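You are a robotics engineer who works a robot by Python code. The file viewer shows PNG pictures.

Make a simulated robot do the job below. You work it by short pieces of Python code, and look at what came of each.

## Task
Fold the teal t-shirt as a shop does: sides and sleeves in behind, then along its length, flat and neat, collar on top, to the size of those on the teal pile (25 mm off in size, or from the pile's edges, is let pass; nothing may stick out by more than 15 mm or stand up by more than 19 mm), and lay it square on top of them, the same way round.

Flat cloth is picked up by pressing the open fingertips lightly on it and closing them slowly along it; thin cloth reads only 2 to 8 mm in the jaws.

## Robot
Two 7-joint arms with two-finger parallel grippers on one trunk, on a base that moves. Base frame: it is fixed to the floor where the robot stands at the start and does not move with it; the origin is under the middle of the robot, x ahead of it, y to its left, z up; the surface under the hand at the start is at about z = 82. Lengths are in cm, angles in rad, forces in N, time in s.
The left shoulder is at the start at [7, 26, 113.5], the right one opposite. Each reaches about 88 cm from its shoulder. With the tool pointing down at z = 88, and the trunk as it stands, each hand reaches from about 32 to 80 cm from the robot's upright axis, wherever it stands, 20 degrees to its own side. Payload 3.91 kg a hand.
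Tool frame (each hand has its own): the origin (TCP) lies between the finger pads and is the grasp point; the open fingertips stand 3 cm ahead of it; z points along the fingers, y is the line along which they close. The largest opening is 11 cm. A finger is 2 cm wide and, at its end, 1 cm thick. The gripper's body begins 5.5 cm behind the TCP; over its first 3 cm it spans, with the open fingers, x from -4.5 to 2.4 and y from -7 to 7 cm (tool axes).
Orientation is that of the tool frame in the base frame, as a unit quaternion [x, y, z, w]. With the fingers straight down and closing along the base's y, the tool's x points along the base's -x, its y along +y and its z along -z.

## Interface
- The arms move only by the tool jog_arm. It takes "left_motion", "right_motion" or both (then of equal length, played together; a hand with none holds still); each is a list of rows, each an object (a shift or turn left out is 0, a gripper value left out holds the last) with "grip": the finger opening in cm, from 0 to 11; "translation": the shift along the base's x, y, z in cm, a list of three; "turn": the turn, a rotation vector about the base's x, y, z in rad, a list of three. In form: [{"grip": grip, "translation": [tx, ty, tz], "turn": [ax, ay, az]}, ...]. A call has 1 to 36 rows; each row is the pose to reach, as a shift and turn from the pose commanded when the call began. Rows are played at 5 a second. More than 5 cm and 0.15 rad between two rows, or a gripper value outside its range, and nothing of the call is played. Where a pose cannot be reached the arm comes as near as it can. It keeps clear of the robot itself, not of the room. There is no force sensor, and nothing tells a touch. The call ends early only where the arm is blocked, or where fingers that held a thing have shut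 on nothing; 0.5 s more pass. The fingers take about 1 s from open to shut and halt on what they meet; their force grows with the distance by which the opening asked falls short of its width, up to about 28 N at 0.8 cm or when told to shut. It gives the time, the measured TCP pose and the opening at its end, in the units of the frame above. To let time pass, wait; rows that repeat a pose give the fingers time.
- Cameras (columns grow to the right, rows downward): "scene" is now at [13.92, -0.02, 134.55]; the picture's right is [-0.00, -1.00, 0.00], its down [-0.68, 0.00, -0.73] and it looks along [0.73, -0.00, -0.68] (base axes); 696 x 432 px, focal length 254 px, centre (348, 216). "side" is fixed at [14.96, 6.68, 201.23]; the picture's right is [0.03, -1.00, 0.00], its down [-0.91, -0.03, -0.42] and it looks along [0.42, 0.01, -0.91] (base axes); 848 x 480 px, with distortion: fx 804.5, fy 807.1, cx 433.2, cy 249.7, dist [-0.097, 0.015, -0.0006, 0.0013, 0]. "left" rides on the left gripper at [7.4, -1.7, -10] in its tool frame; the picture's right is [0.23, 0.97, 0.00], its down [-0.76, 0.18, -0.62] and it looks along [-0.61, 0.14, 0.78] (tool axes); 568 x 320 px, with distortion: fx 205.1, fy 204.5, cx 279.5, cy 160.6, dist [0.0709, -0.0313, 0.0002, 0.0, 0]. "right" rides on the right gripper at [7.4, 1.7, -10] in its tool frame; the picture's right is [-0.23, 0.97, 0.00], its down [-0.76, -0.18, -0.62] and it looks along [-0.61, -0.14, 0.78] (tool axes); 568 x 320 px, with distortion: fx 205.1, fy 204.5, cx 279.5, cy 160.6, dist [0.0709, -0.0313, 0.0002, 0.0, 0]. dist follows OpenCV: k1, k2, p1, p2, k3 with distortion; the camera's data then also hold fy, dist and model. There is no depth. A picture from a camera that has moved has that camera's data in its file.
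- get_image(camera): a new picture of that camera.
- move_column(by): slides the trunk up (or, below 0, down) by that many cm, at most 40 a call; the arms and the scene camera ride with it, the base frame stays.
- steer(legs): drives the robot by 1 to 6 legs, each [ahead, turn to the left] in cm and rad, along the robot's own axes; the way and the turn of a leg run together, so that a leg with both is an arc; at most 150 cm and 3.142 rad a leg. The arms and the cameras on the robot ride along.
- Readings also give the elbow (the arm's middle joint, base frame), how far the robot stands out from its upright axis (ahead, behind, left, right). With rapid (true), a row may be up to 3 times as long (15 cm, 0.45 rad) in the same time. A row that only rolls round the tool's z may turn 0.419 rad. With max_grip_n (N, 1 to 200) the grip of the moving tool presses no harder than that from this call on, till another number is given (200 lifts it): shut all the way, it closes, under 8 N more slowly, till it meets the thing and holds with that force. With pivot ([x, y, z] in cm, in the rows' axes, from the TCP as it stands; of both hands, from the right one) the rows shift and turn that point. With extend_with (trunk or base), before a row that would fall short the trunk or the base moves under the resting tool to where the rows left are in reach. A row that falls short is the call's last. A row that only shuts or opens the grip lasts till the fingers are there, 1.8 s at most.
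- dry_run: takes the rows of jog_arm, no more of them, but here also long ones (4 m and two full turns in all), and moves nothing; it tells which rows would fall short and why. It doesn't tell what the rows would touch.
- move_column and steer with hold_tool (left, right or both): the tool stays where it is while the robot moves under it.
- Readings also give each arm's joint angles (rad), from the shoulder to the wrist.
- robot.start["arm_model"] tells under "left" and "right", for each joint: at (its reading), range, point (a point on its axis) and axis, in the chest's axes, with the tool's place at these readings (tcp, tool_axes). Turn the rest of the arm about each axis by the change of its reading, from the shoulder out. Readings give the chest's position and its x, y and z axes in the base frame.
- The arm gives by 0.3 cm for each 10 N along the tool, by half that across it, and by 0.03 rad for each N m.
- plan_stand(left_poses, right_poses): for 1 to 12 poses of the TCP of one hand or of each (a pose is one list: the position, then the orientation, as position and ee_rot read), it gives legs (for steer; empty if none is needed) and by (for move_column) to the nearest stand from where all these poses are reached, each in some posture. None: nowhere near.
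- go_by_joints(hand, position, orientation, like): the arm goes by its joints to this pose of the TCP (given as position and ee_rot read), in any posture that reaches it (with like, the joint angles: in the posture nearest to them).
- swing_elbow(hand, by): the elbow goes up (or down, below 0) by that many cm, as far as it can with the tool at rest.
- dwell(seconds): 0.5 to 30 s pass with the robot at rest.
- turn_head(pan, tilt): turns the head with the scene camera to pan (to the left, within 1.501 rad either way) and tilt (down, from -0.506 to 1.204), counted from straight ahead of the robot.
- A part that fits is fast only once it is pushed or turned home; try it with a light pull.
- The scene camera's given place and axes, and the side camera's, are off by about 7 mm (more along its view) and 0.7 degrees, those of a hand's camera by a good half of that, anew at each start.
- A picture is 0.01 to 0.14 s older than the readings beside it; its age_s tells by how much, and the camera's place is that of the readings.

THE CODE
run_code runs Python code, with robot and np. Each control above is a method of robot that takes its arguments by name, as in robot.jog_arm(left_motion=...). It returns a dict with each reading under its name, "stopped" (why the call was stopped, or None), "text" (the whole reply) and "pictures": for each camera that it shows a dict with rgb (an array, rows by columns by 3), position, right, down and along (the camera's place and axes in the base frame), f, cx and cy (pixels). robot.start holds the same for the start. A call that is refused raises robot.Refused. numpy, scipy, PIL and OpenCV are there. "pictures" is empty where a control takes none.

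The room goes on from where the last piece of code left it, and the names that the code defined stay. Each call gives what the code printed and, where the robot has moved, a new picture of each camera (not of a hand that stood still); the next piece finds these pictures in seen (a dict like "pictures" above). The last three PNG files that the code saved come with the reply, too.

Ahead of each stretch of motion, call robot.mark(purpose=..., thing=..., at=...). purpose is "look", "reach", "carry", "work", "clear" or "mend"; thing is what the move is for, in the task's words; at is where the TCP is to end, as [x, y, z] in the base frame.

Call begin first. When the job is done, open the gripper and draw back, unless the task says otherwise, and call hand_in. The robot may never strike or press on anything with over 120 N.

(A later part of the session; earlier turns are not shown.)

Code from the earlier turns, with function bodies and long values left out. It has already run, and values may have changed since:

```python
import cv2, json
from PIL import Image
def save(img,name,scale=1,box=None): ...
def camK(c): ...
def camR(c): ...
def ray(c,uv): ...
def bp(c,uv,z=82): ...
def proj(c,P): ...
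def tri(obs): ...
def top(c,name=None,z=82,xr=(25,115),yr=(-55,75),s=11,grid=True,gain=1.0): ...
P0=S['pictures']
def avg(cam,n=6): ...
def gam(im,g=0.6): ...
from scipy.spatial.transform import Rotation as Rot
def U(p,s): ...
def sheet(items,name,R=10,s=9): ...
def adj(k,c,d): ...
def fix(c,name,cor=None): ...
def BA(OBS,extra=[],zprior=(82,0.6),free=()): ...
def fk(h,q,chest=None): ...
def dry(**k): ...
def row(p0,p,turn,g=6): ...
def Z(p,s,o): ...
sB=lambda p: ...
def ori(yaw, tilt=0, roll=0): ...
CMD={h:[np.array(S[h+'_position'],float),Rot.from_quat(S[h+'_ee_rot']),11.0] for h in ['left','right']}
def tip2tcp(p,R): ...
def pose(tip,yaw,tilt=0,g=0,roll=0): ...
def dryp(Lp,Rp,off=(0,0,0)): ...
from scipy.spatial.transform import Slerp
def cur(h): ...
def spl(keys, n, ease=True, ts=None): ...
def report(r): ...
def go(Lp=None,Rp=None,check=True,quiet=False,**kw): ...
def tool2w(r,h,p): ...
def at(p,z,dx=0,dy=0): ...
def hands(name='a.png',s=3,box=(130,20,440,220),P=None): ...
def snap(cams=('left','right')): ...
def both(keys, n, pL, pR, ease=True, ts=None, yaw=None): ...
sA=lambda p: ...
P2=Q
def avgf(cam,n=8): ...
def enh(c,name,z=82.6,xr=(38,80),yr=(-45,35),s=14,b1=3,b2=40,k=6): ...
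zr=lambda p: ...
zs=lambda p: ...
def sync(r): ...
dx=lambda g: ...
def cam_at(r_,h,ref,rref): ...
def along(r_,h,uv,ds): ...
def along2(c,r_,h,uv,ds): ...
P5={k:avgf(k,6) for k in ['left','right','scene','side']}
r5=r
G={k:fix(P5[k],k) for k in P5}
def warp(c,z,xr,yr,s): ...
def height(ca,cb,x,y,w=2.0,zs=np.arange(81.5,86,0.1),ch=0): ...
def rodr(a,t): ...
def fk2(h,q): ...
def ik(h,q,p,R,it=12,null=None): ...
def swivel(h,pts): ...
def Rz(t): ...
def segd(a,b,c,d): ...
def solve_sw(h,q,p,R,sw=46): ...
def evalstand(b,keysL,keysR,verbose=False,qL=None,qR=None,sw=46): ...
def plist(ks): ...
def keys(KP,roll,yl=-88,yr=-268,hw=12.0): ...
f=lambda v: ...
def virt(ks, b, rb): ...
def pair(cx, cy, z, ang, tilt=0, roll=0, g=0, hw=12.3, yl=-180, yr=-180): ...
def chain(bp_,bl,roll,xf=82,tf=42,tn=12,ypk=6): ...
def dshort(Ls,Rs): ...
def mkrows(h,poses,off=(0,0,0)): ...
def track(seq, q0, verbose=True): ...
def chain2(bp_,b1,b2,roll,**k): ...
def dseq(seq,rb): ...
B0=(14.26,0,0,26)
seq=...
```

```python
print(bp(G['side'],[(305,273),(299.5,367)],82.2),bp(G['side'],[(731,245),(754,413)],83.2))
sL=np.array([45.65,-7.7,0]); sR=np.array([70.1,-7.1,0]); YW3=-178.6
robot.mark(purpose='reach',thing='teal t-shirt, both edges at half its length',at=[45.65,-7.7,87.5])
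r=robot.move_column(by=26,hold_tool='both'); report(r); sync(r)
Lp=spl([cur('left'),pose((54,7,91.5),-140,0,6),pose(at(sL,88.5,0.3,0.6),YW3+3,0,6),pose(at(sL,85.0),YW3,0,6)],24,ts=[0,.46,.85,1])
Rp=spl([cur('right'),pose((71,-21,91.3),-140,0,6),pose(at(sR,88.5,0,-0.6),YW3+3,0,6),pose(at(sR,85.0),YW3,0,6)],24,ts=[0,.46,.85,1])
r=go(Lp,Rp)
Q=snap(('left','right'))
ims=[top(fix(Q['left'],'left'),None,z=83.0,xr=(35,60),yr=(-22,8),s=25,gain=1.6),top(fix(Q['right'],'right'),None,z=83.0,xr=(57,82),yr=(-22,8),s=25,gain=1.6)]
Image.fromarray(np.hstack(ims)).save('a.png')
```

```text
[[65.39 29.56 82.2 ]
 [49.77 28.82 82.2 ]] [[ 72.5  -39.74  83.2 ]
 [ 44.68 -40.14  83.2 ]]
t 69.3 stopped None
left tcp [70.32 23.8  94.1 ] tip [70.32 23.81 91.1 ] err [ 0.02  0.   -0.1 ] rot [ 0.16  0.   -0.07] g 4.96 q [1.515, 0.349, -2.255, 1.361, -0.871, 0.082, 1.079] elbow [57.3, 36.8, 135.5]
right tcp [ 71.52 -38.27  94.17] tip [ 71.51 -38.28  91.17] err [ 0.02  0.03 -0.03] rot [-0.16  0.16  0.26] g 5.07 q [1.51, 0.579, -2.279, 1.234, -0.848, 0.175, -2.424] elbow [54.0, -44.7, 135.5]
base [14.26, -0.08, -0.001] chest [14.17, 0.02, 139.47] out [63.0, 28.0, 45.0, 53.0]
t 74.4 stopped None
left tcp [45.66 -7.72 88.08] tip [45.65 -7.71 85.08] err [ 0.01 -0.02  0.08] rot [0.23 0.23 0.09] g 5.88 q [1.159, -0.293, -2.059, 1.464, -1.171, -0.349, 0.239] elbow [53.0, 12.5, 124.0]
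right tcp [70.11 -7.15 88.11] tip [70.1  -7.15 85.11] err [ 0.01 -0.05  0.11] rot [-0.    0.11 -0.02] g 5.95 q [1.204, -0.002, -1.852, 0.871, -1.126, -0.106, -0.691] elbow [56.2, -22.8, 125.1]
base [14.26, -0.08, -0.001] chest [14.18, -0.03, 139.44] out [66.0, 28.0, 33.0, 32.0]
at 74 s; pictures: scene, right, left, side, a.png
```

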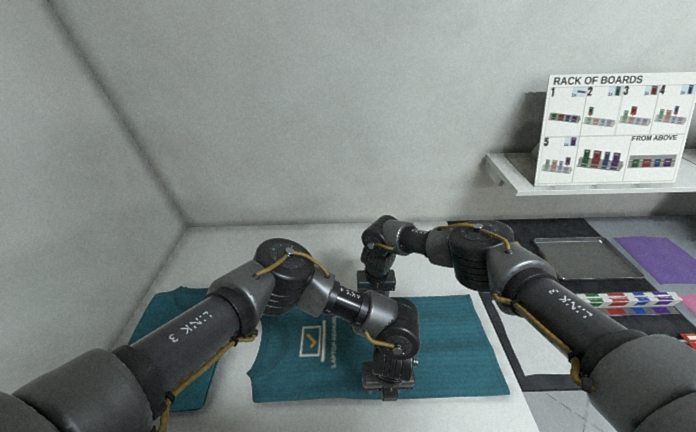

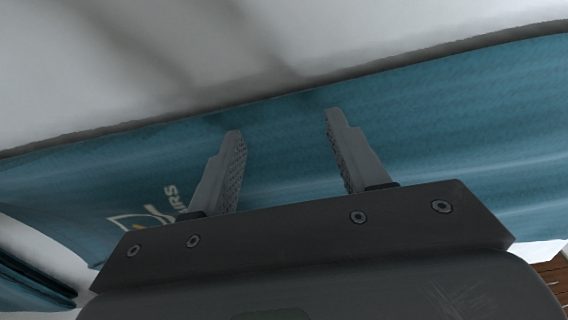

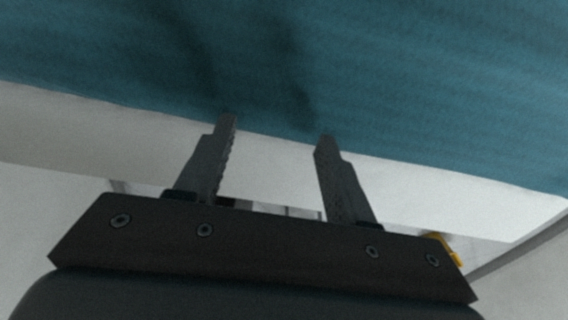

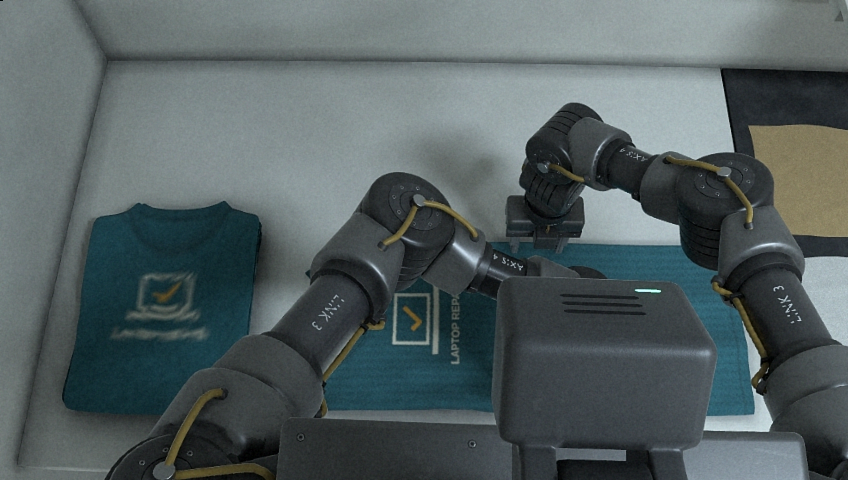

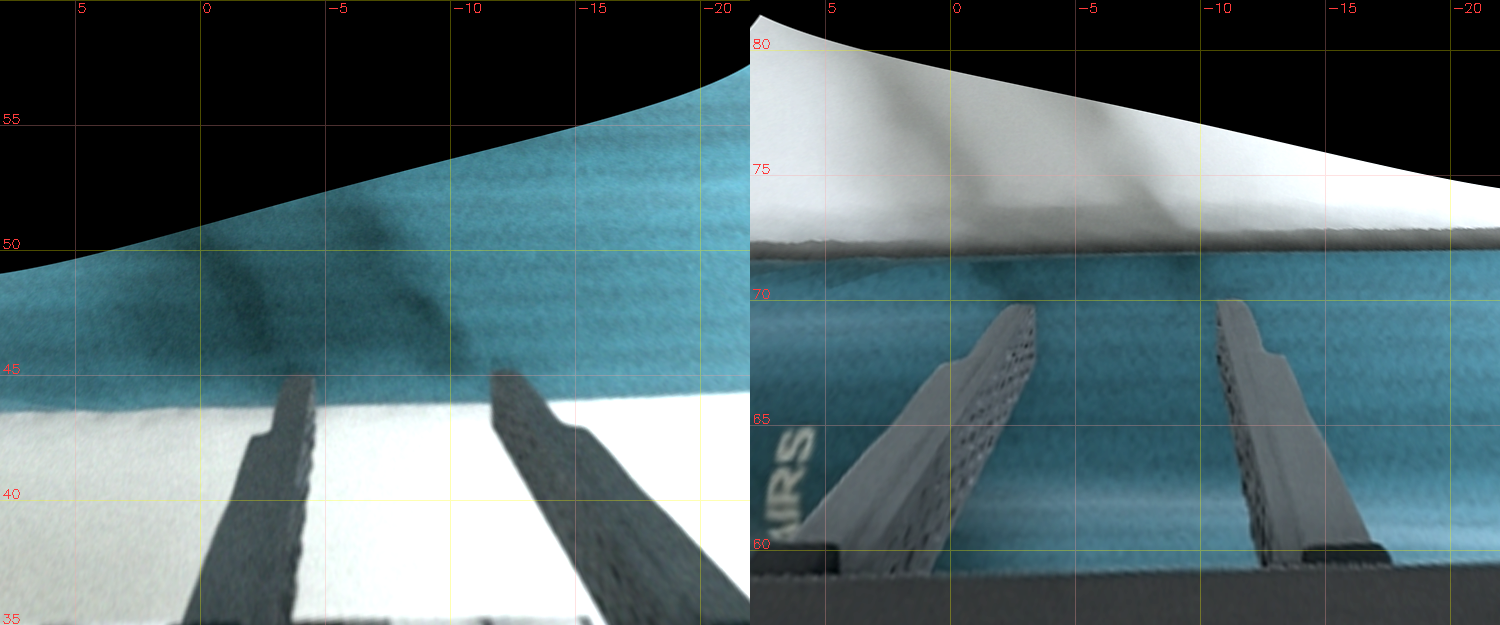

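```python
sL=np.array([45.7,-7.6,0]); sR=np.array([69.95,-7.0,0])
zs=(84.3,83.5,82.9,82.5,82.25,82.15)
Lp=[pose(at(sL,z),YW3,0,6) for z in zs]; Rp=[pose(at(sR,z),YW3,0,6) for z in zs]
robot.mark(purpose='reach',thing='teal t-shirt, both edges at half its length',at=[float(v) for v in Lp[-1][0]])
r=go(Lp,Rp)
hands(P=snap())
```

```text
t 75.9 stopped None
left tcp [45.71 -7.59 85.4 ] tip [45.7  -7.58 82.4 ] err [0.01 0.01 0.25] rot [0.11 0.12 0.2 ] g 5.88 q [1.08, -0.279, -2.046, 1.375, -1.159, -0.396, 0.138] elbow [51.9, 13.1, 121.3]
right tcp [69.97 -7.   85.44] tip [69.97 -7.   82.44] err [0.02 0.   0.29] rot [ 0.    0.   -0.14] g 5.95 q [1.159, -0.045, -1.885, 0.756, -1.075, -0.082, -0.747] elbow [55.3, -21.3, 123.4]
base [14.26, -0.08, -0.001] chest [14.09, 0.02, 139.37] out [66.0, 28.0, 33.0, 32.0]
at 76 s; pictures: scene, right, left, side, a.png
```

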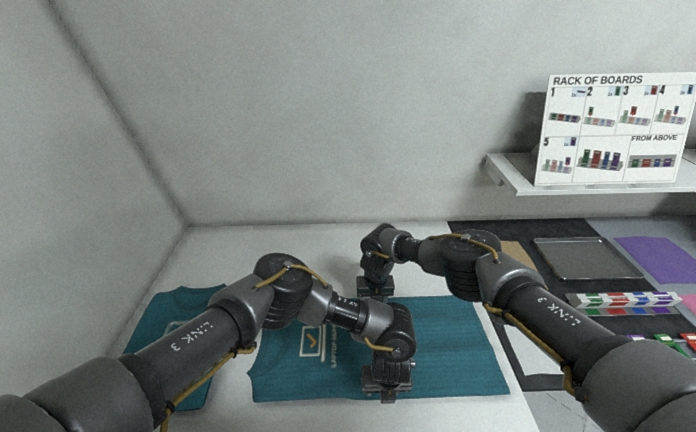

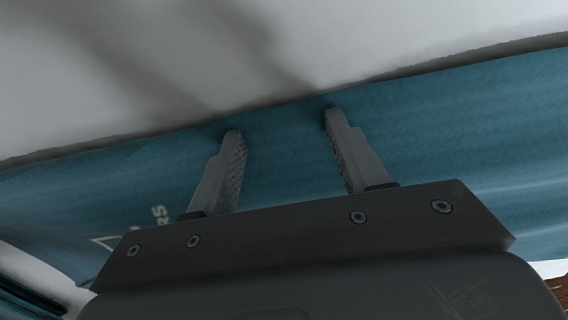

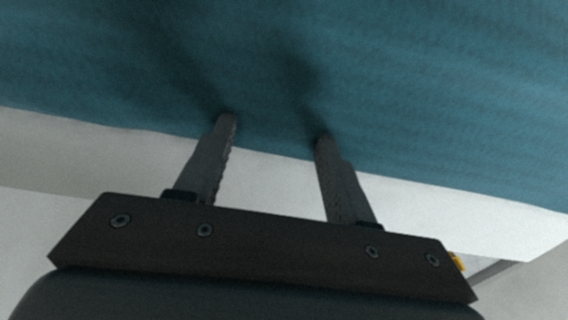

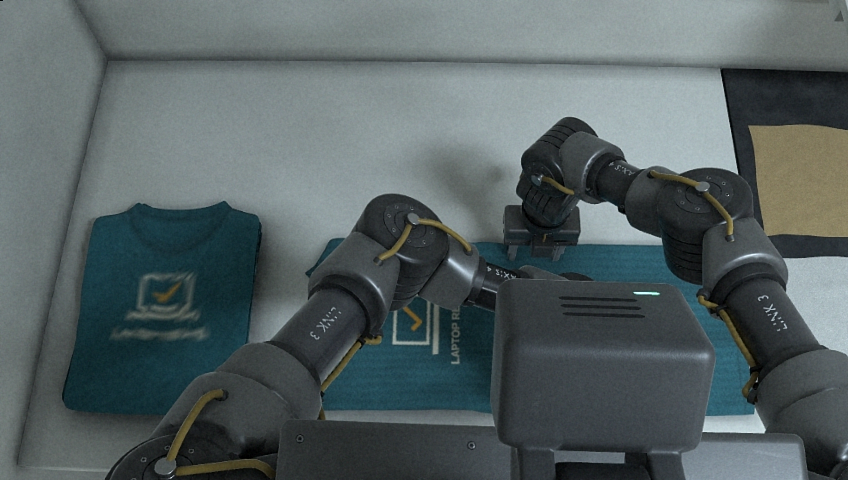

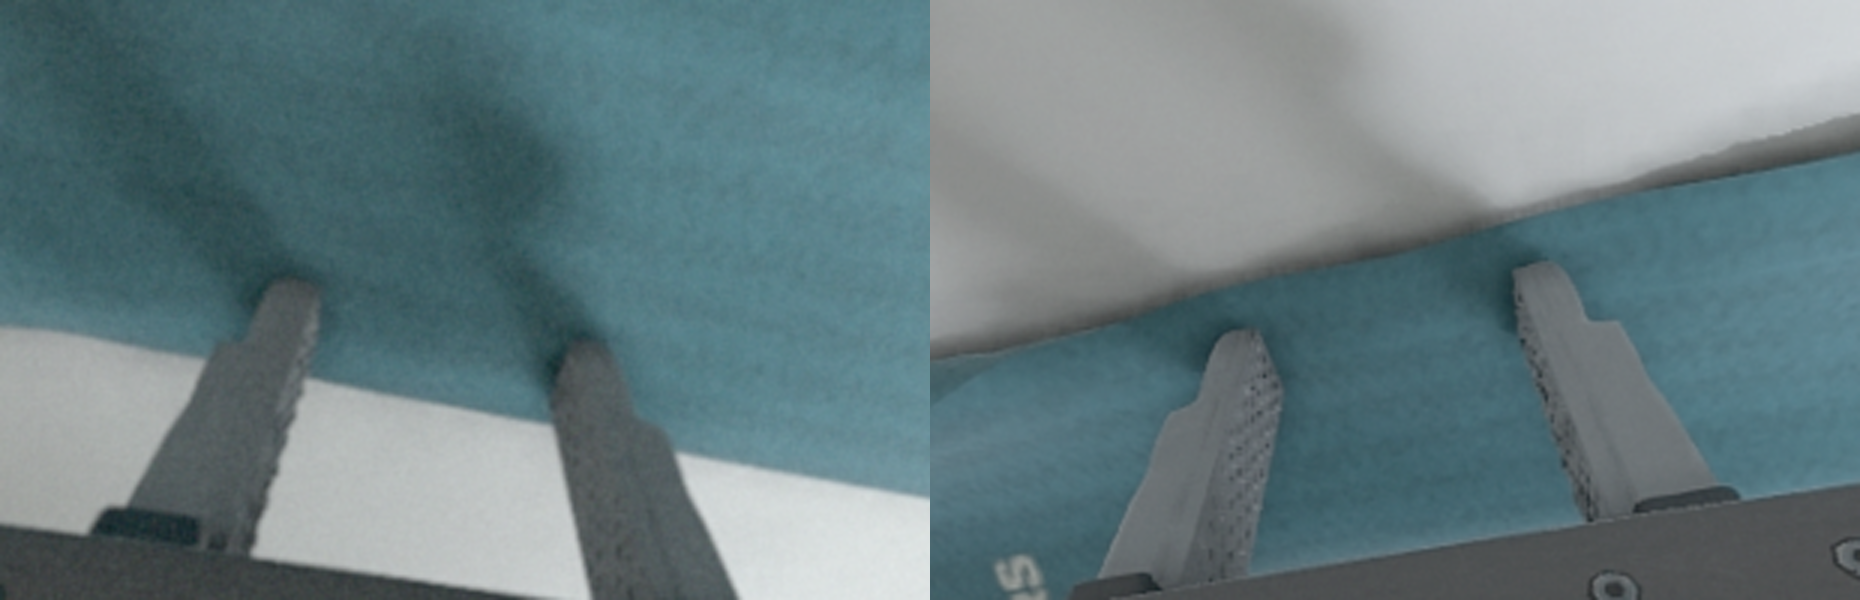

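```python
gs=[5.3,4.7,4.1,3.5,2.9,2.3,1.7,0]
robot.mark(purpose='work',thing='teal t-shirt, pinch both edges at half its length',at=[float(v) for v in CMD['left'][0]])
r=go([pose(at(sL,82.15),YW3,0,g) for g in gs],[pose(at(sR,82.15),YW3,0,g) for g in gs])
Q=snap(('left','right','scene'))
hands(P=Q)
```

```text
t 83.7 stopped None
left tcp [45.72 -7.62 85.4 ] tip [45.73 -7.61 82.4 ] err [ 0.02 -0.02  0.25] rot [ 0.12 -0.11  0.2 ] g 0.88 q [1.08, -0.279, -2.046, 1.375, -1.161, -0.401, 0.141] elbow [51.9, 13.0, 121.3]
right tcp [69.91 -6.95 85.47] tip [69.92 -6.96 82.47] err [-0.04  0.05  0.32] rot [-0.11 -0.12 -0.25] g 0.71 q [1.159, -0.044, -1.881, 0.759, -1.077, -0.086, -0.74] elbow [55.3, -21.3, 123.4]
base [14.26, -0.08, -0.001] chest [14.08, 0.02, 139.36] out [66.0, 28.0, 33.0, 32.0]
at 84 s; pictures: scene, right, left, side, a.png
```

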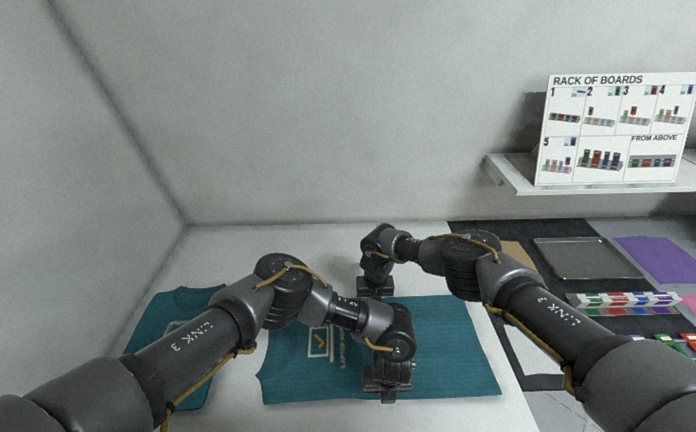

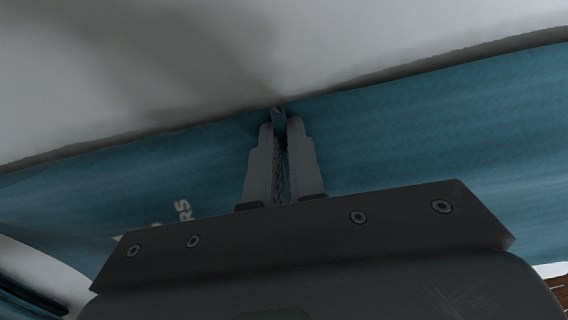

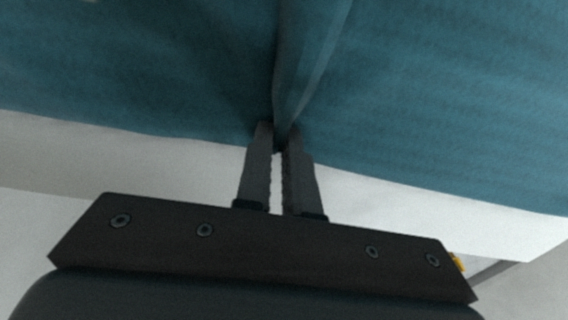

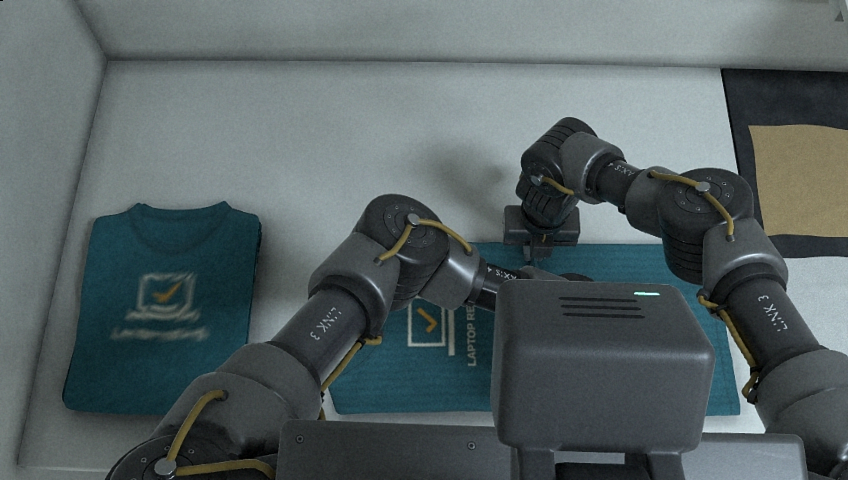

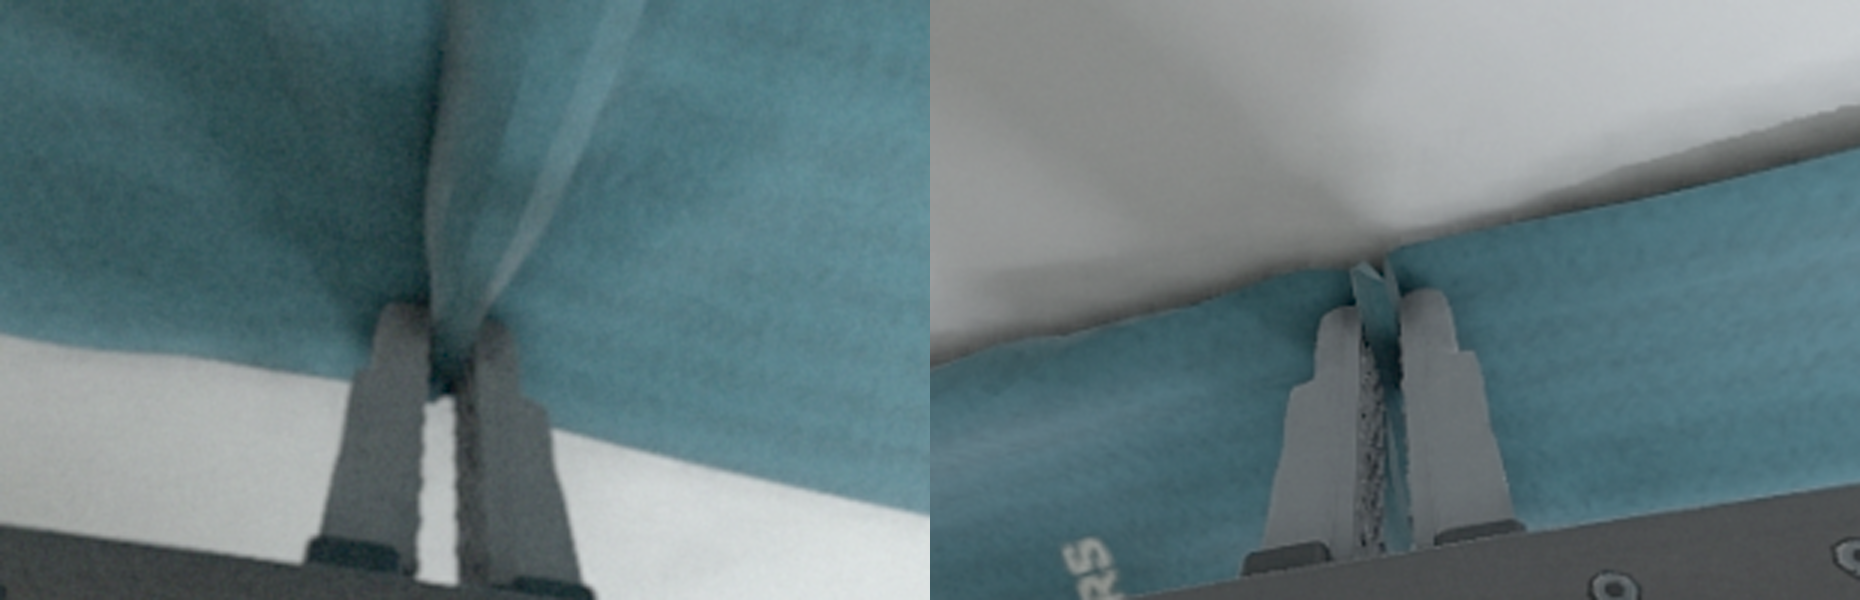

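```python
CX=(sL[0]+sR[0])/2; HW=np.linalg.norm(sR-sL)/2+0.1
def pairpath(ks,n,ts=None,ease=True):
    P=[pair(*k,hw=HW) for k in ks]
    if ts is None:
        c=np.array([(CMD['left'][0]+CMD['right'][0])/2]+[(p[0][0]+p[1][0])/2 for p in P]); ts=np.r_[0,np.cumsum(np.linalg.norm(np.diff(c,axis=0),axis=1)+1e-3)]
    return spl([cur('left')]+[p[0] for p in P],n,ease,ts),spl([cur('right')]+[p[1] for p in P],n,ease,ts)
Lp,Rp=pairpath([(CX,-6.6,84.5,1.4),(CX-.15,-1.5,91,1.4),(CX-.3,4.5,99,1.4)],15)
robot.mark(purpose='work',thing='teal t-shirt, fold along its length',at=[float(v) for v in Lp[-1][0]])
r=go(Lp,Rp)
Q=snap(('left','right','scene'))
hands(P=Q,box=(100,0,460,220),s=2.5)
```

```text
t 87.3 stopped None
left tcp [ 45.36   4.21 102.11] tip [45.36  4.22 99.11] err [0.06 0.01 0.11] rot [0.11 0.   0.2 ] g 0.85 q [1.545, -0.051, -2.005, 2.173, -1.223, -0.262, 0.639] elbow [58.7, 21.4, 137.1]
right tcp [ 69.76   4.78 102.03] tip [69.76  4.77 99.03] err [ 0.01 -0.02  0.03] rot [-0.11 -0.   -0.37] g 0.68 q [1.482, -0.243, -1.901, 0.911, -1.274, 0.115, -0.401] elbow [57.0, -14.0, 135.2]
base [14.26, -0.08, -0.001] chest [14.2, 0.02, 139.37] out [66.0, 28.0, 32.0, 33.0]
at 87 s; pictures: scene, right, left, side, a.png
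```

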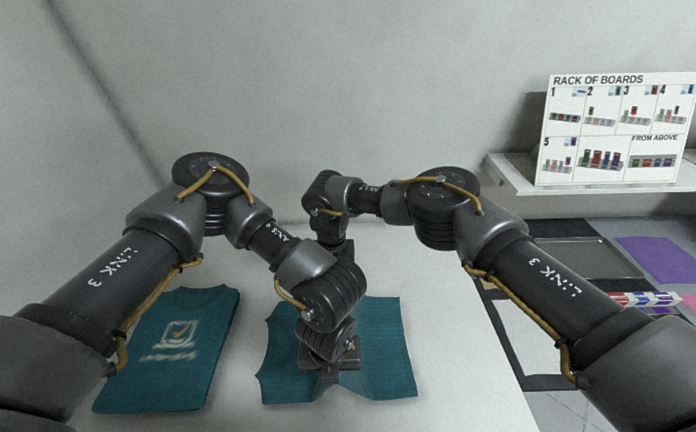

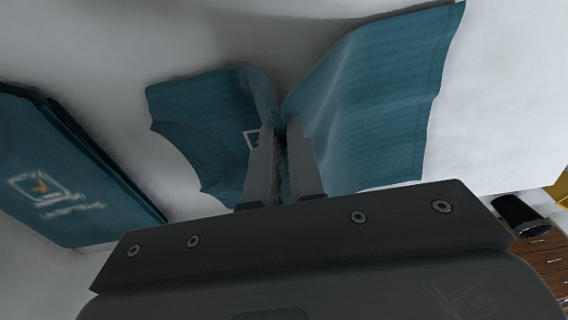

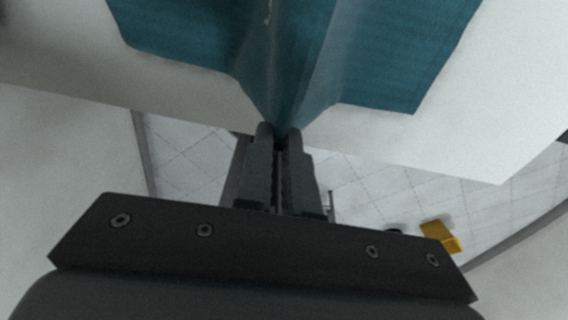

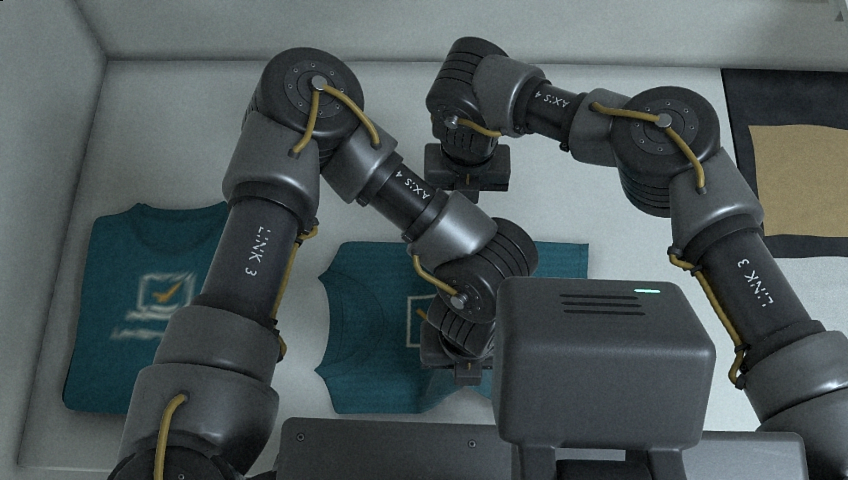

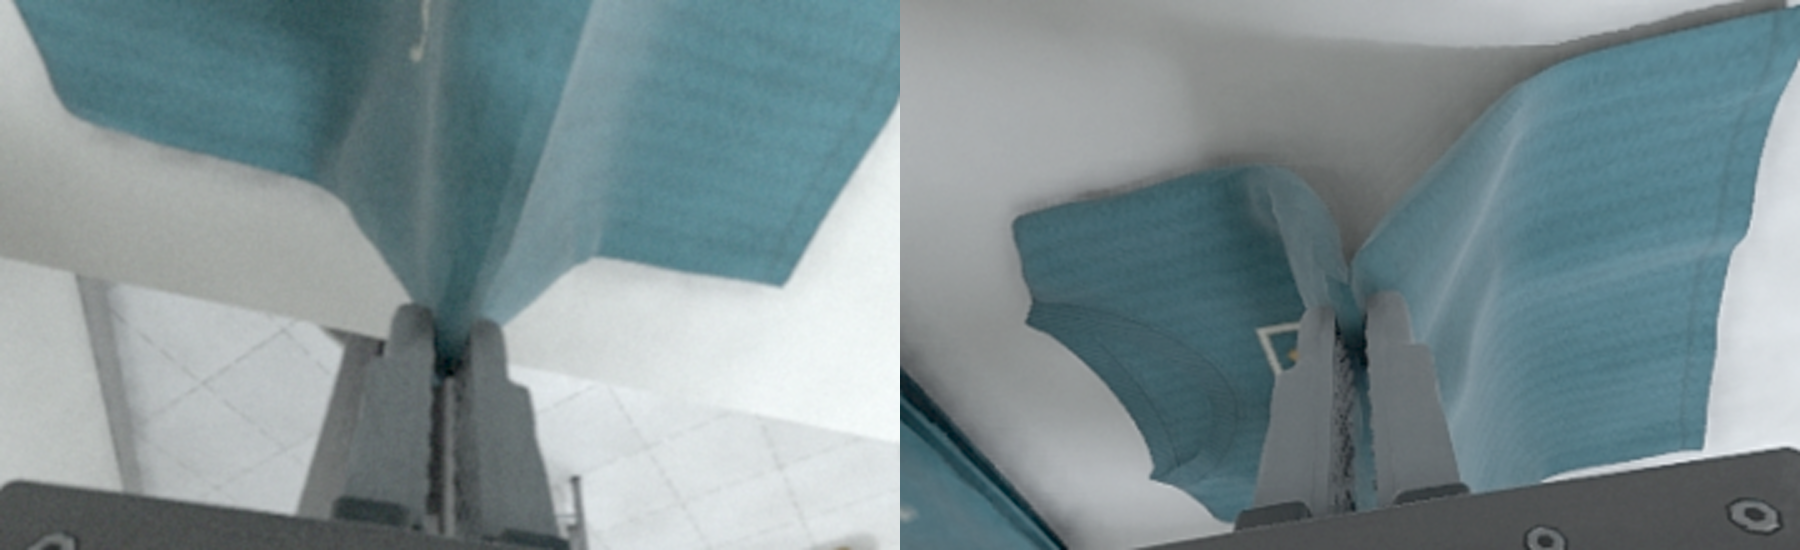

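```python
Lp,Rp=pairpath([(CX-.35,7.3,106,1.4),(CX-.35,7.5,113,1.4),(CX-.35,7.3,121,1.4)],19)
robot.mark(purpose='work',thing='teal t-shirt, fold along its length',at=[float(v) for v in Lp[-1][0]])
r=go(Lp,Rp)
Q=snap(('left','right','scene'))
hands(P=Q,box=(170,0,390,200),s=4)
save(gam(Q['scene']['rgb']),'b.png',4,(220,220,450,432))
```

```text
t 91.6 stopped None
left tcp [ 45.27   6.97 124.06] tip [ 45.26   6.98 121.06] err [ 0.02 -0.03  0.06] rot [0.11 0.12 0.32] g 0.85 q [2.108, 0.131, -1.669, 2.428, -1.141, 0.326, 0.798] elbow [53.8, 28.0, 158.6]
right tcp [ 69.67   7.57 124.06] tip [ 69.68   7.56 121.06] err [-0.03 -0.03  0.06] rot [-0.11 -0.12 -0.37] g 0.68 q [2.019, -0.318, -2.065, 1.047, -1.222, 0.681, -0.206] elbow [53.4, -11.49, 153.3]
base [14.26, -0.08, -0.001] chest [14.18, 0.01, 139.43] out [66.0, 28.0, 35.0, 33.0]
at 92 s; pictures: scene, right, left, side, a.png, b.png
```

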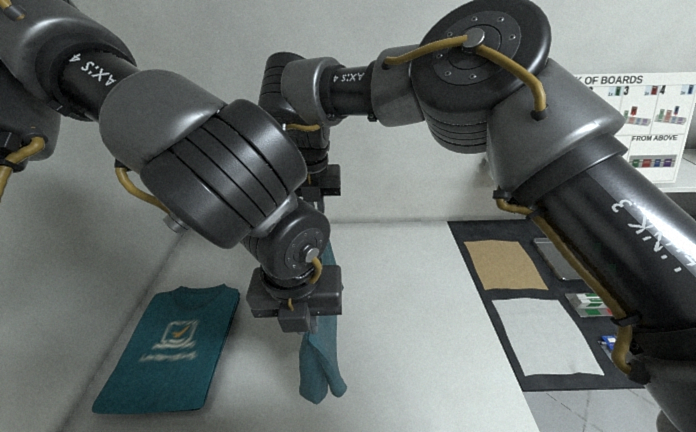

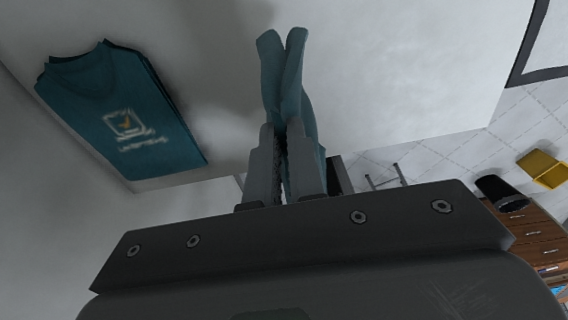

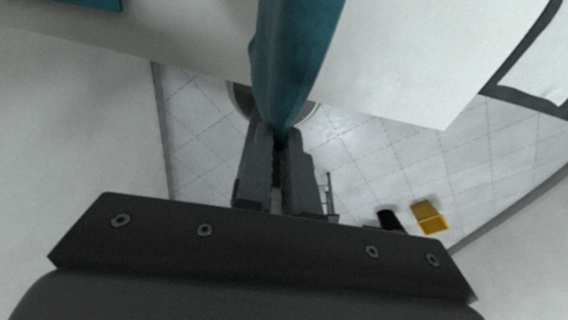

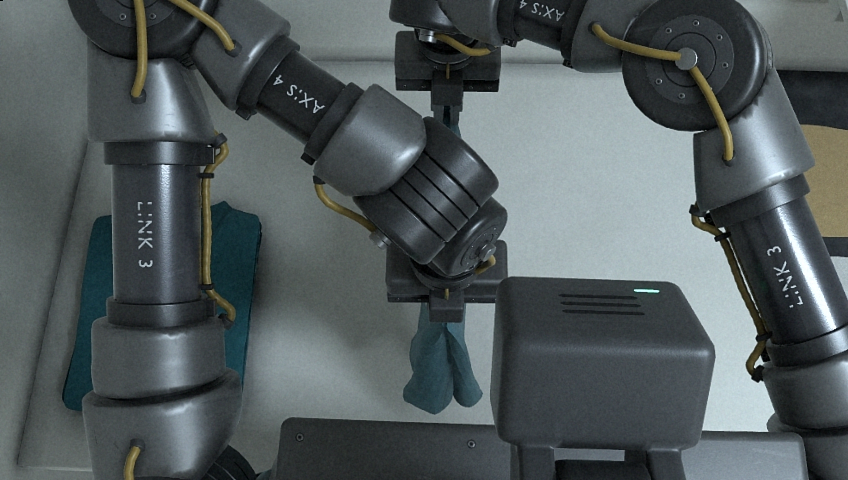

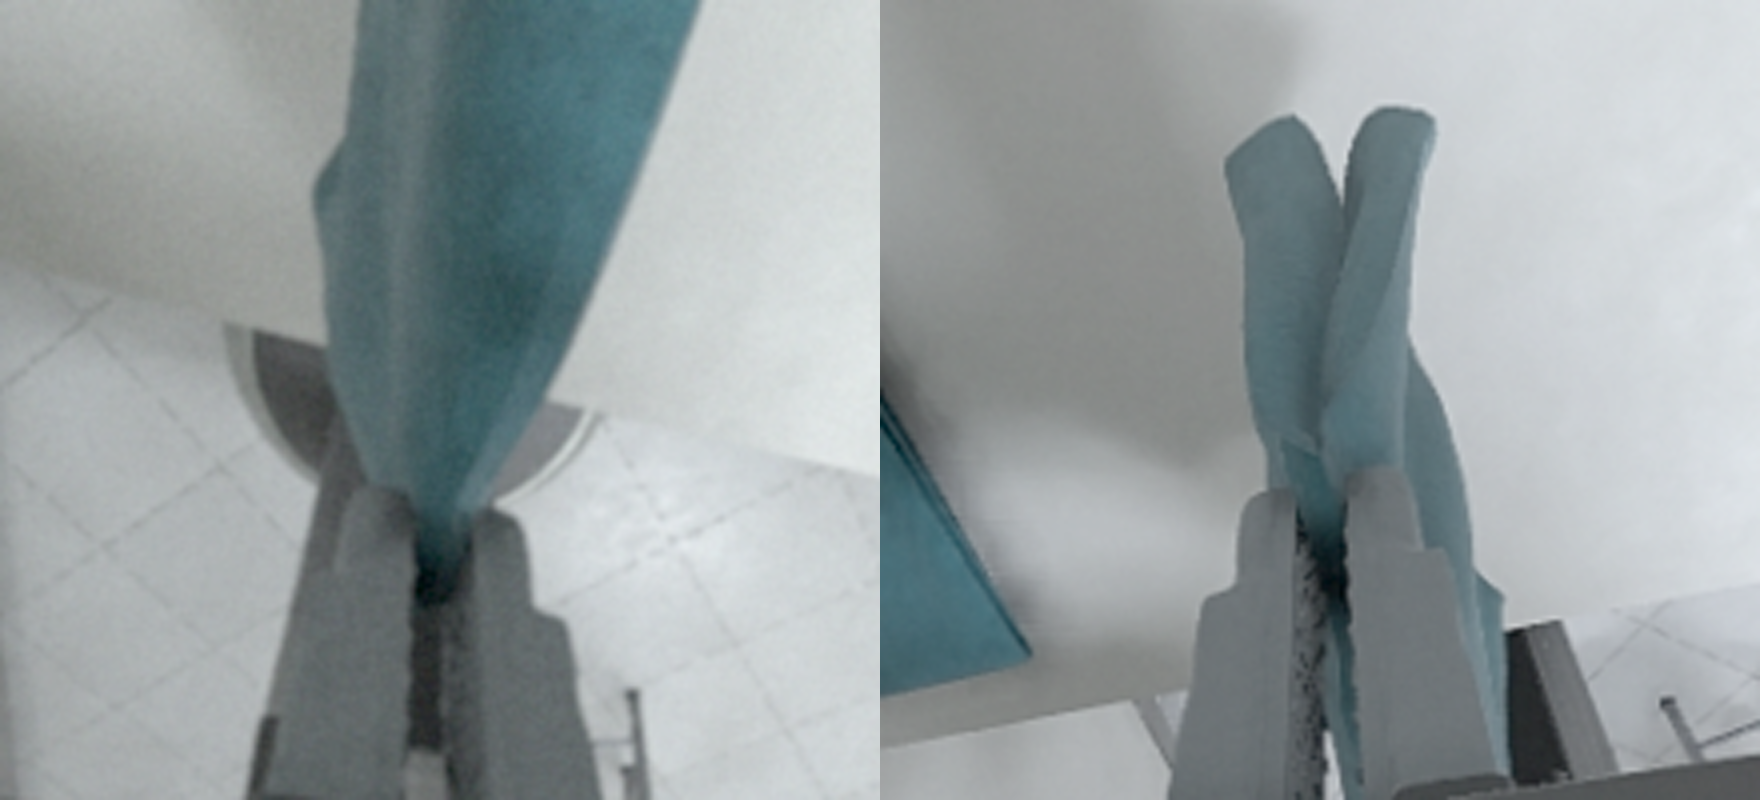

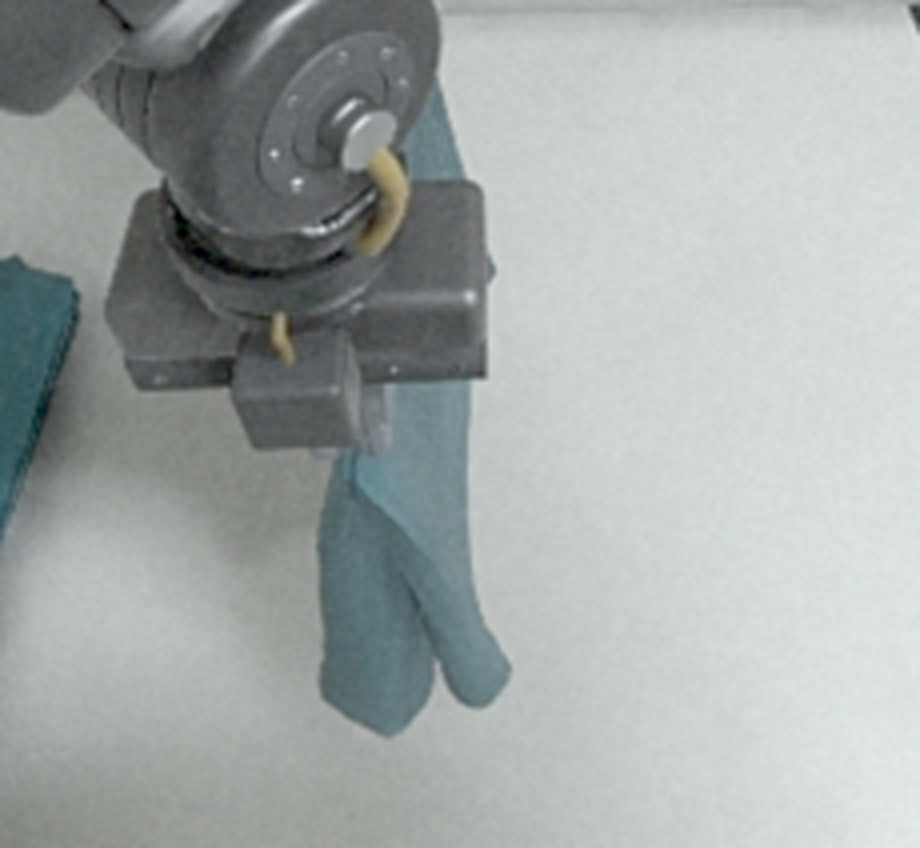

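```python
def carry_keys(c,a0,roll,xf,tf,yf=51.7,af=-88.3,z=121):
    return [(c[0]+(xf-c[0])*t**1.5,c[1]+(yf-c[1])*t,z,a0+(af-a0)*min(1,t*1.1),tf*t,roll*t) for t in (0.2,0.4,0.6,0.8,1)]
for t1 in (25,26,27,28):
    c=Rz(t1).apply([CX-.35-14.26,7.3,0])+[14.26,0,0]; b1=(14.26,0,t1,0); b2=(14.26,0,40,0)
    ks=carry_keys(c,1.4+t1,14,82,42)+[(x,50.5+.03*(x-43),z,-88.3,t,14) for x,z,t in ((82,114,42),(78,113,40),(72,110,38),(64,104,30))]
    k2=[(x,50.5+.03*(x-43),z,-88.3,t,14) for x,z,t in ((64,104,30),(56,97,27),(49,90,24),(44,86.3,20),(41,86.3,10),(40,92,5))]
    seq=[(*pair(*k,hw=HW),b1) for k in ks]+[(*pair(*k,hw=HW),b2) for k in k2]
    print(t1,dseq(seq,r))
robot.mark(purpose='carry',thing='teal t-shirt, to the teal pile',at=[82.0,63.9,123.0])
r=robot.steer(legs=[[0,0.46]]); sync(r); report(r)
```

```text
25 right: row 15 (row 15: the arm would meet the robot's body; short by 3.6 cm and 0.07 
26 every row is in reach
27 every row is in reach
28 every row is in reach
t 94.3 stopped None
left tcp [ 39.13  19.89 124.03] tip [ 39.12  19.89 121.03] err [0. 0. 0.] rot [0. 0. 0.] g 0.82 q [2.115, 0.131, -1.681, 2.428, -1.129, 0.325, 0.796] elbow [37.3, 42.6, 158.8]
right tcp [ 60.78  31.15 124.03] tip [ 60.78  31.15 121.03] err [0. 0. 0.] rot [0. 0. 0.] g 0.68 q [2.019, -0.318, -2.066, 1.047, -1.22, 0.681, -0.211] elbow [54.5, 7.0, 153.3]
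base [14.26, 0.42, 0.461] chest [14.31, -0.13, 139.45] out [66.0, 28.0, 35.0, 33.0]
at 94 s; pictures: scene, right, left, side
```

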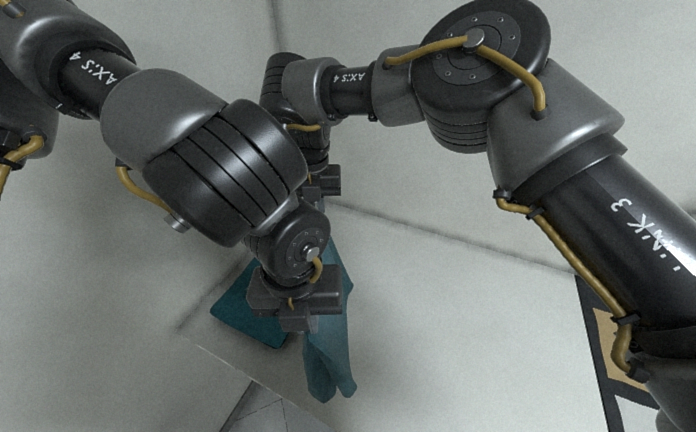

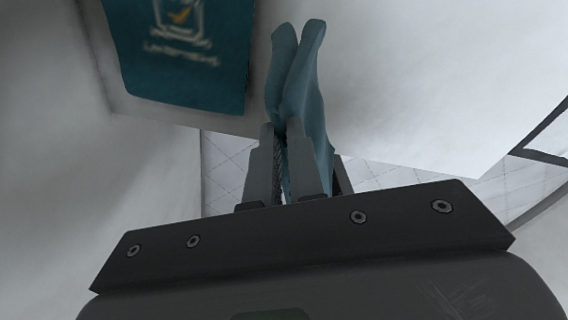

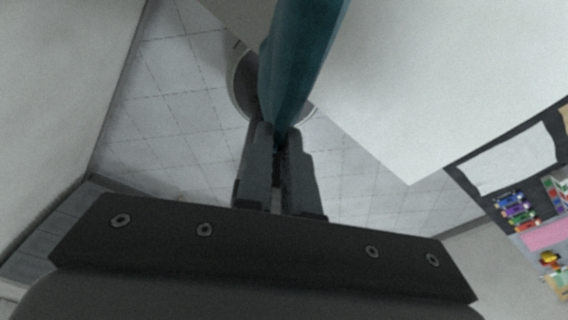

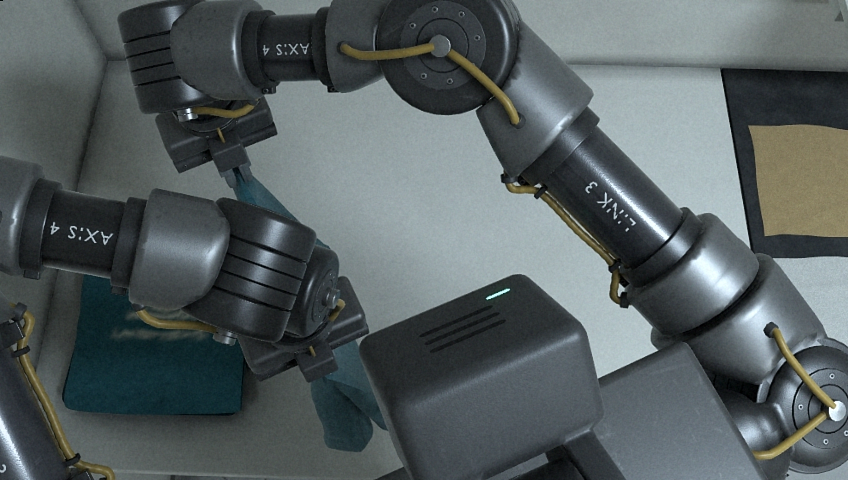

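```python
Q={k:avgf(k,4) for k in ('left','right','scene','side')}
ims=[cv2.resize(gam(Q['scene']['rgb'][220:420,250:400]),None,fx=4,fy=4,interpolation=cv2.INTER_CUBIC),cv2.resize(gam(Q['right']['rgb'][0:200,220:370]),None,fx=4,fy=4,interpolation=cv2.INTER_CUBIC),cv2.resize(gam(Q['side']['rgb'][280:480,270:420]),None,fx=4,fy=4,interpolation=cv2.INTER_CUBIC)]
Image.fromarray(np.hstack(ims)).save('a.png')
ims=[top(fix(P2['side'],'side'),None,z=84.7,xr=(36,82),yr=(32,72),s=15,gain=1.6),top(fix(P5['scene'],'scene'),None,z=84.7,xr=(36,82),yr=(32,72),s=15,gain=1.6),top(fix(Q['right'],'right'),None,z=84.7,xr=(36,82),yr=(32,72),s=15,gain=1.6)]
Image.fromarray(np.hstack(ims)).save('b.png')
```

```text
at 97 s; pictures: a.png, b.png
```

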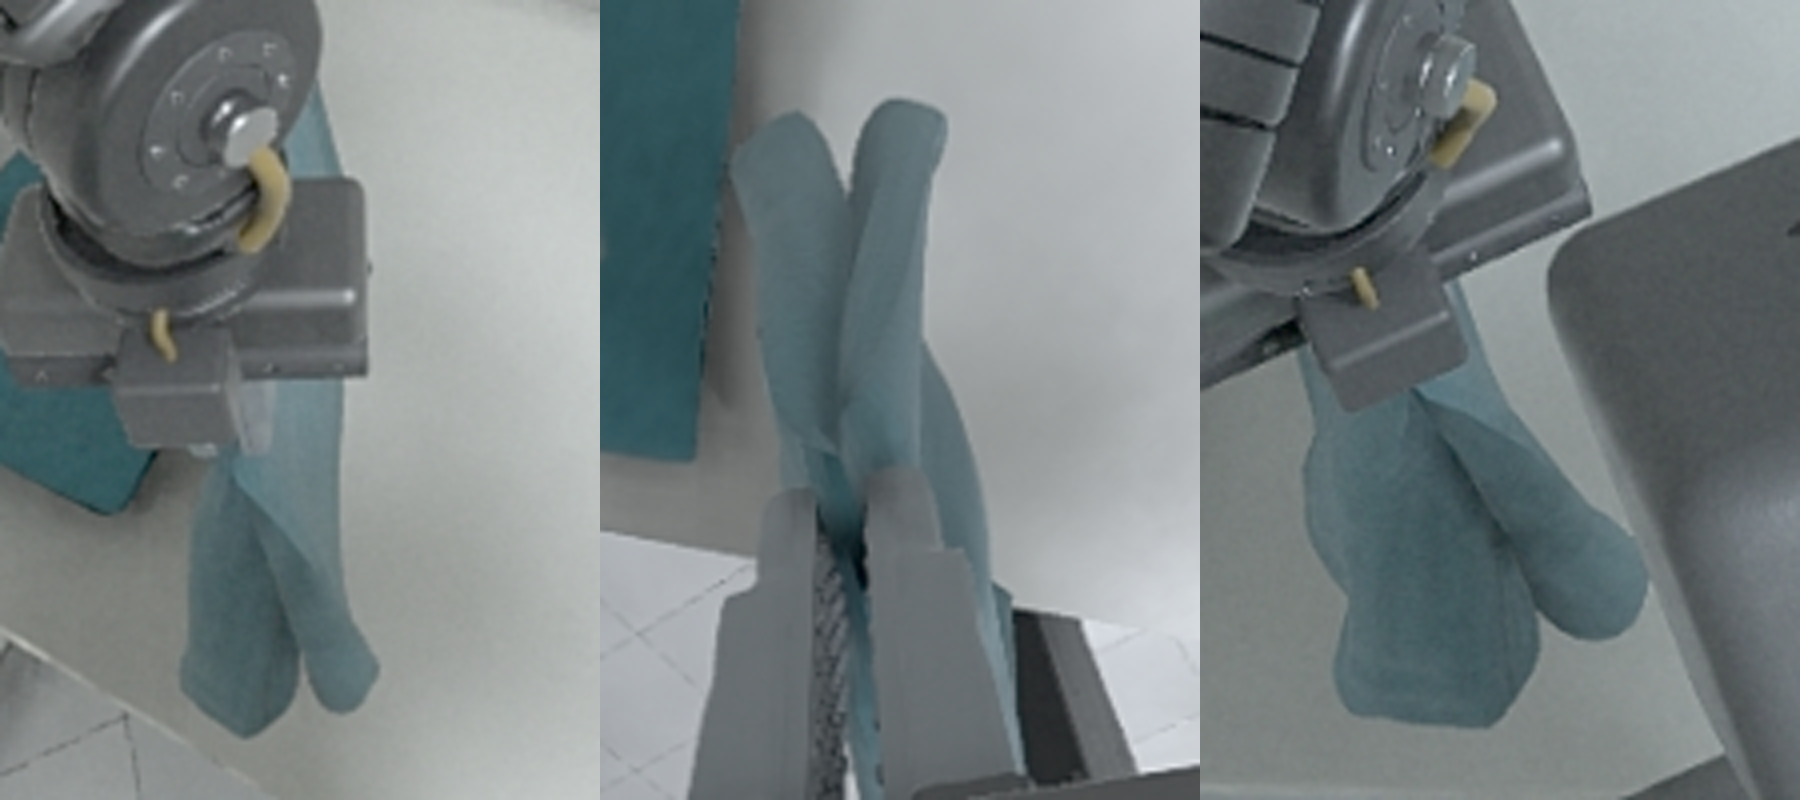

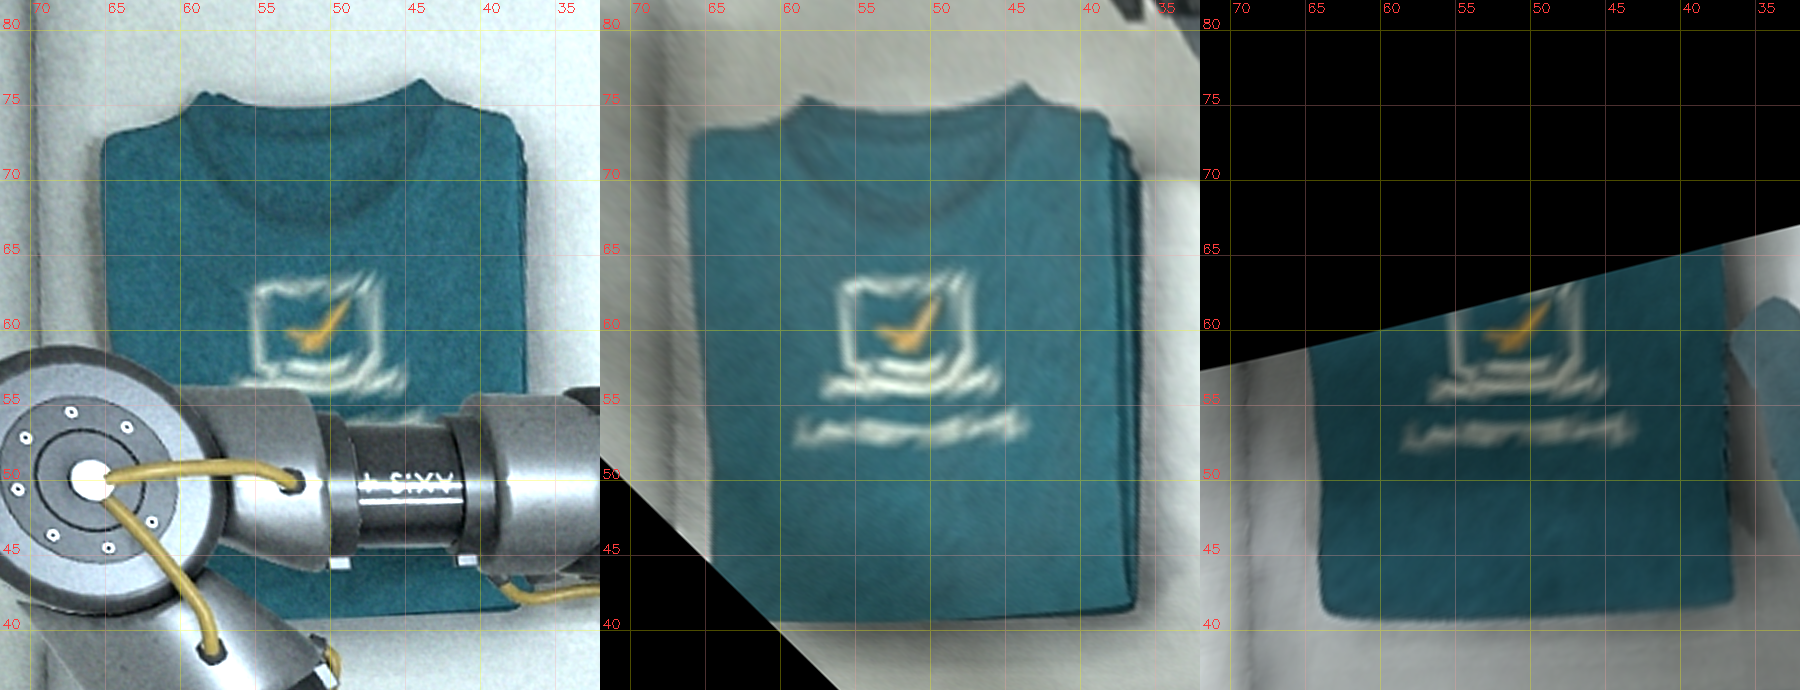

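```python
V={'side':fix(P2['side'],'side'),'sc0':fix(P0['scene'],'scene'),'sc5':fix(P5['scene'],'scene'),'left0':fix(P0['left'],'left'),'right':fix(Q['right'],'right')}
zs=np.arange(83,87.5,0.1)
for x,y in ((60,51),(57,51),(53,54),(53,47)):
    print(x,y,[(a,b,*[float(v) for v in height(V[a],V[b],x,y,w=2.5,zs=zs)]) for a,b in (('side','sc0'),('side','sc5'),('side','left0'),('right','sc0'),('right','sc5'),('right','left0'))])
for a,b in (('side','sc0'),('side','sc5'),('right','sc0'),('right','sc5')):
    print(a,b,[ (x,y,float(height(V[a],V[b],x,y,w=2,zs=zs,ch=0)[0])) for x,y in ((42,37),(41,50),(41.5,63.5))])
```

```text
60 51 [('side', 'sc0', 85.3, 0.9399999976158142), ('side', 'sc5', 85.2, 0.9599999785423279), ('side', 'left0', 85.1, 0.9800000190734863), ('right', 'sc0', 85.0, 0.8199999928474426), ('right', 'sc5', 84.9, 0.800000011920929), ('right', 'left0', 84.8, 0.8600000143051147)]
57 51 [('side', 'sc0', 85.0, 0.8899999856948853), ('side', 'sc5', 85.0, 0.9100000262260437), ('side', 'left0', 85.1, 0.9399999976158142), ('right', 'sc0', 84.8, 0.9200000166893005), ('right', 'sc5', 84.7, 0.9399999976158142), ('right', 'left0', 84.6, 0.9800000190734863)]
53 54 [('side', 'sc0', 87.4, 0.2199999988079071), ('side', 'sc5', 87.4, 0.25), ('side', 'left0', 87.4, 0.4300000071525574), ('right', 'sc0', 85.0, 0.949999988079071), ('right', 'sc5', 84.9, 0.9700000286102295), ('right', 'left0', 84.8, 0.9900000095367432)]
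53 47 [('side', 'sc0', 85.0, 0.6499999761581421), ('side', 'sc5', 84.7, 0.6600000262260437), ('side', 'left0', 85.7, 0.6700000166893005), ('right', 'sc0', 85.0, 0.9100000262260437), ('right', 'sc5', 84.9, 0.9399999976158142), ('right', 'left0', 84.8, 0.9800000190734863)]
side sc0 [(42, 37, 83.0), (41, 50, 83.0), (41.5, 63.5, 87.3)]
side sc5 [(42, 37, 83.8), (41, 50, 83.0), (41.5, 63.5, 87.3)]
right sc0 [(42, 37, 83.7), (41, 50, 83.9), (41.5, 63.5, 84.9)]
right sc5 [(42, 37, 84.0), (41, 50, 84.2), (41.5, 63.5, 87.3)]
at 97 s; pictures: none, as the robot has not moved
```

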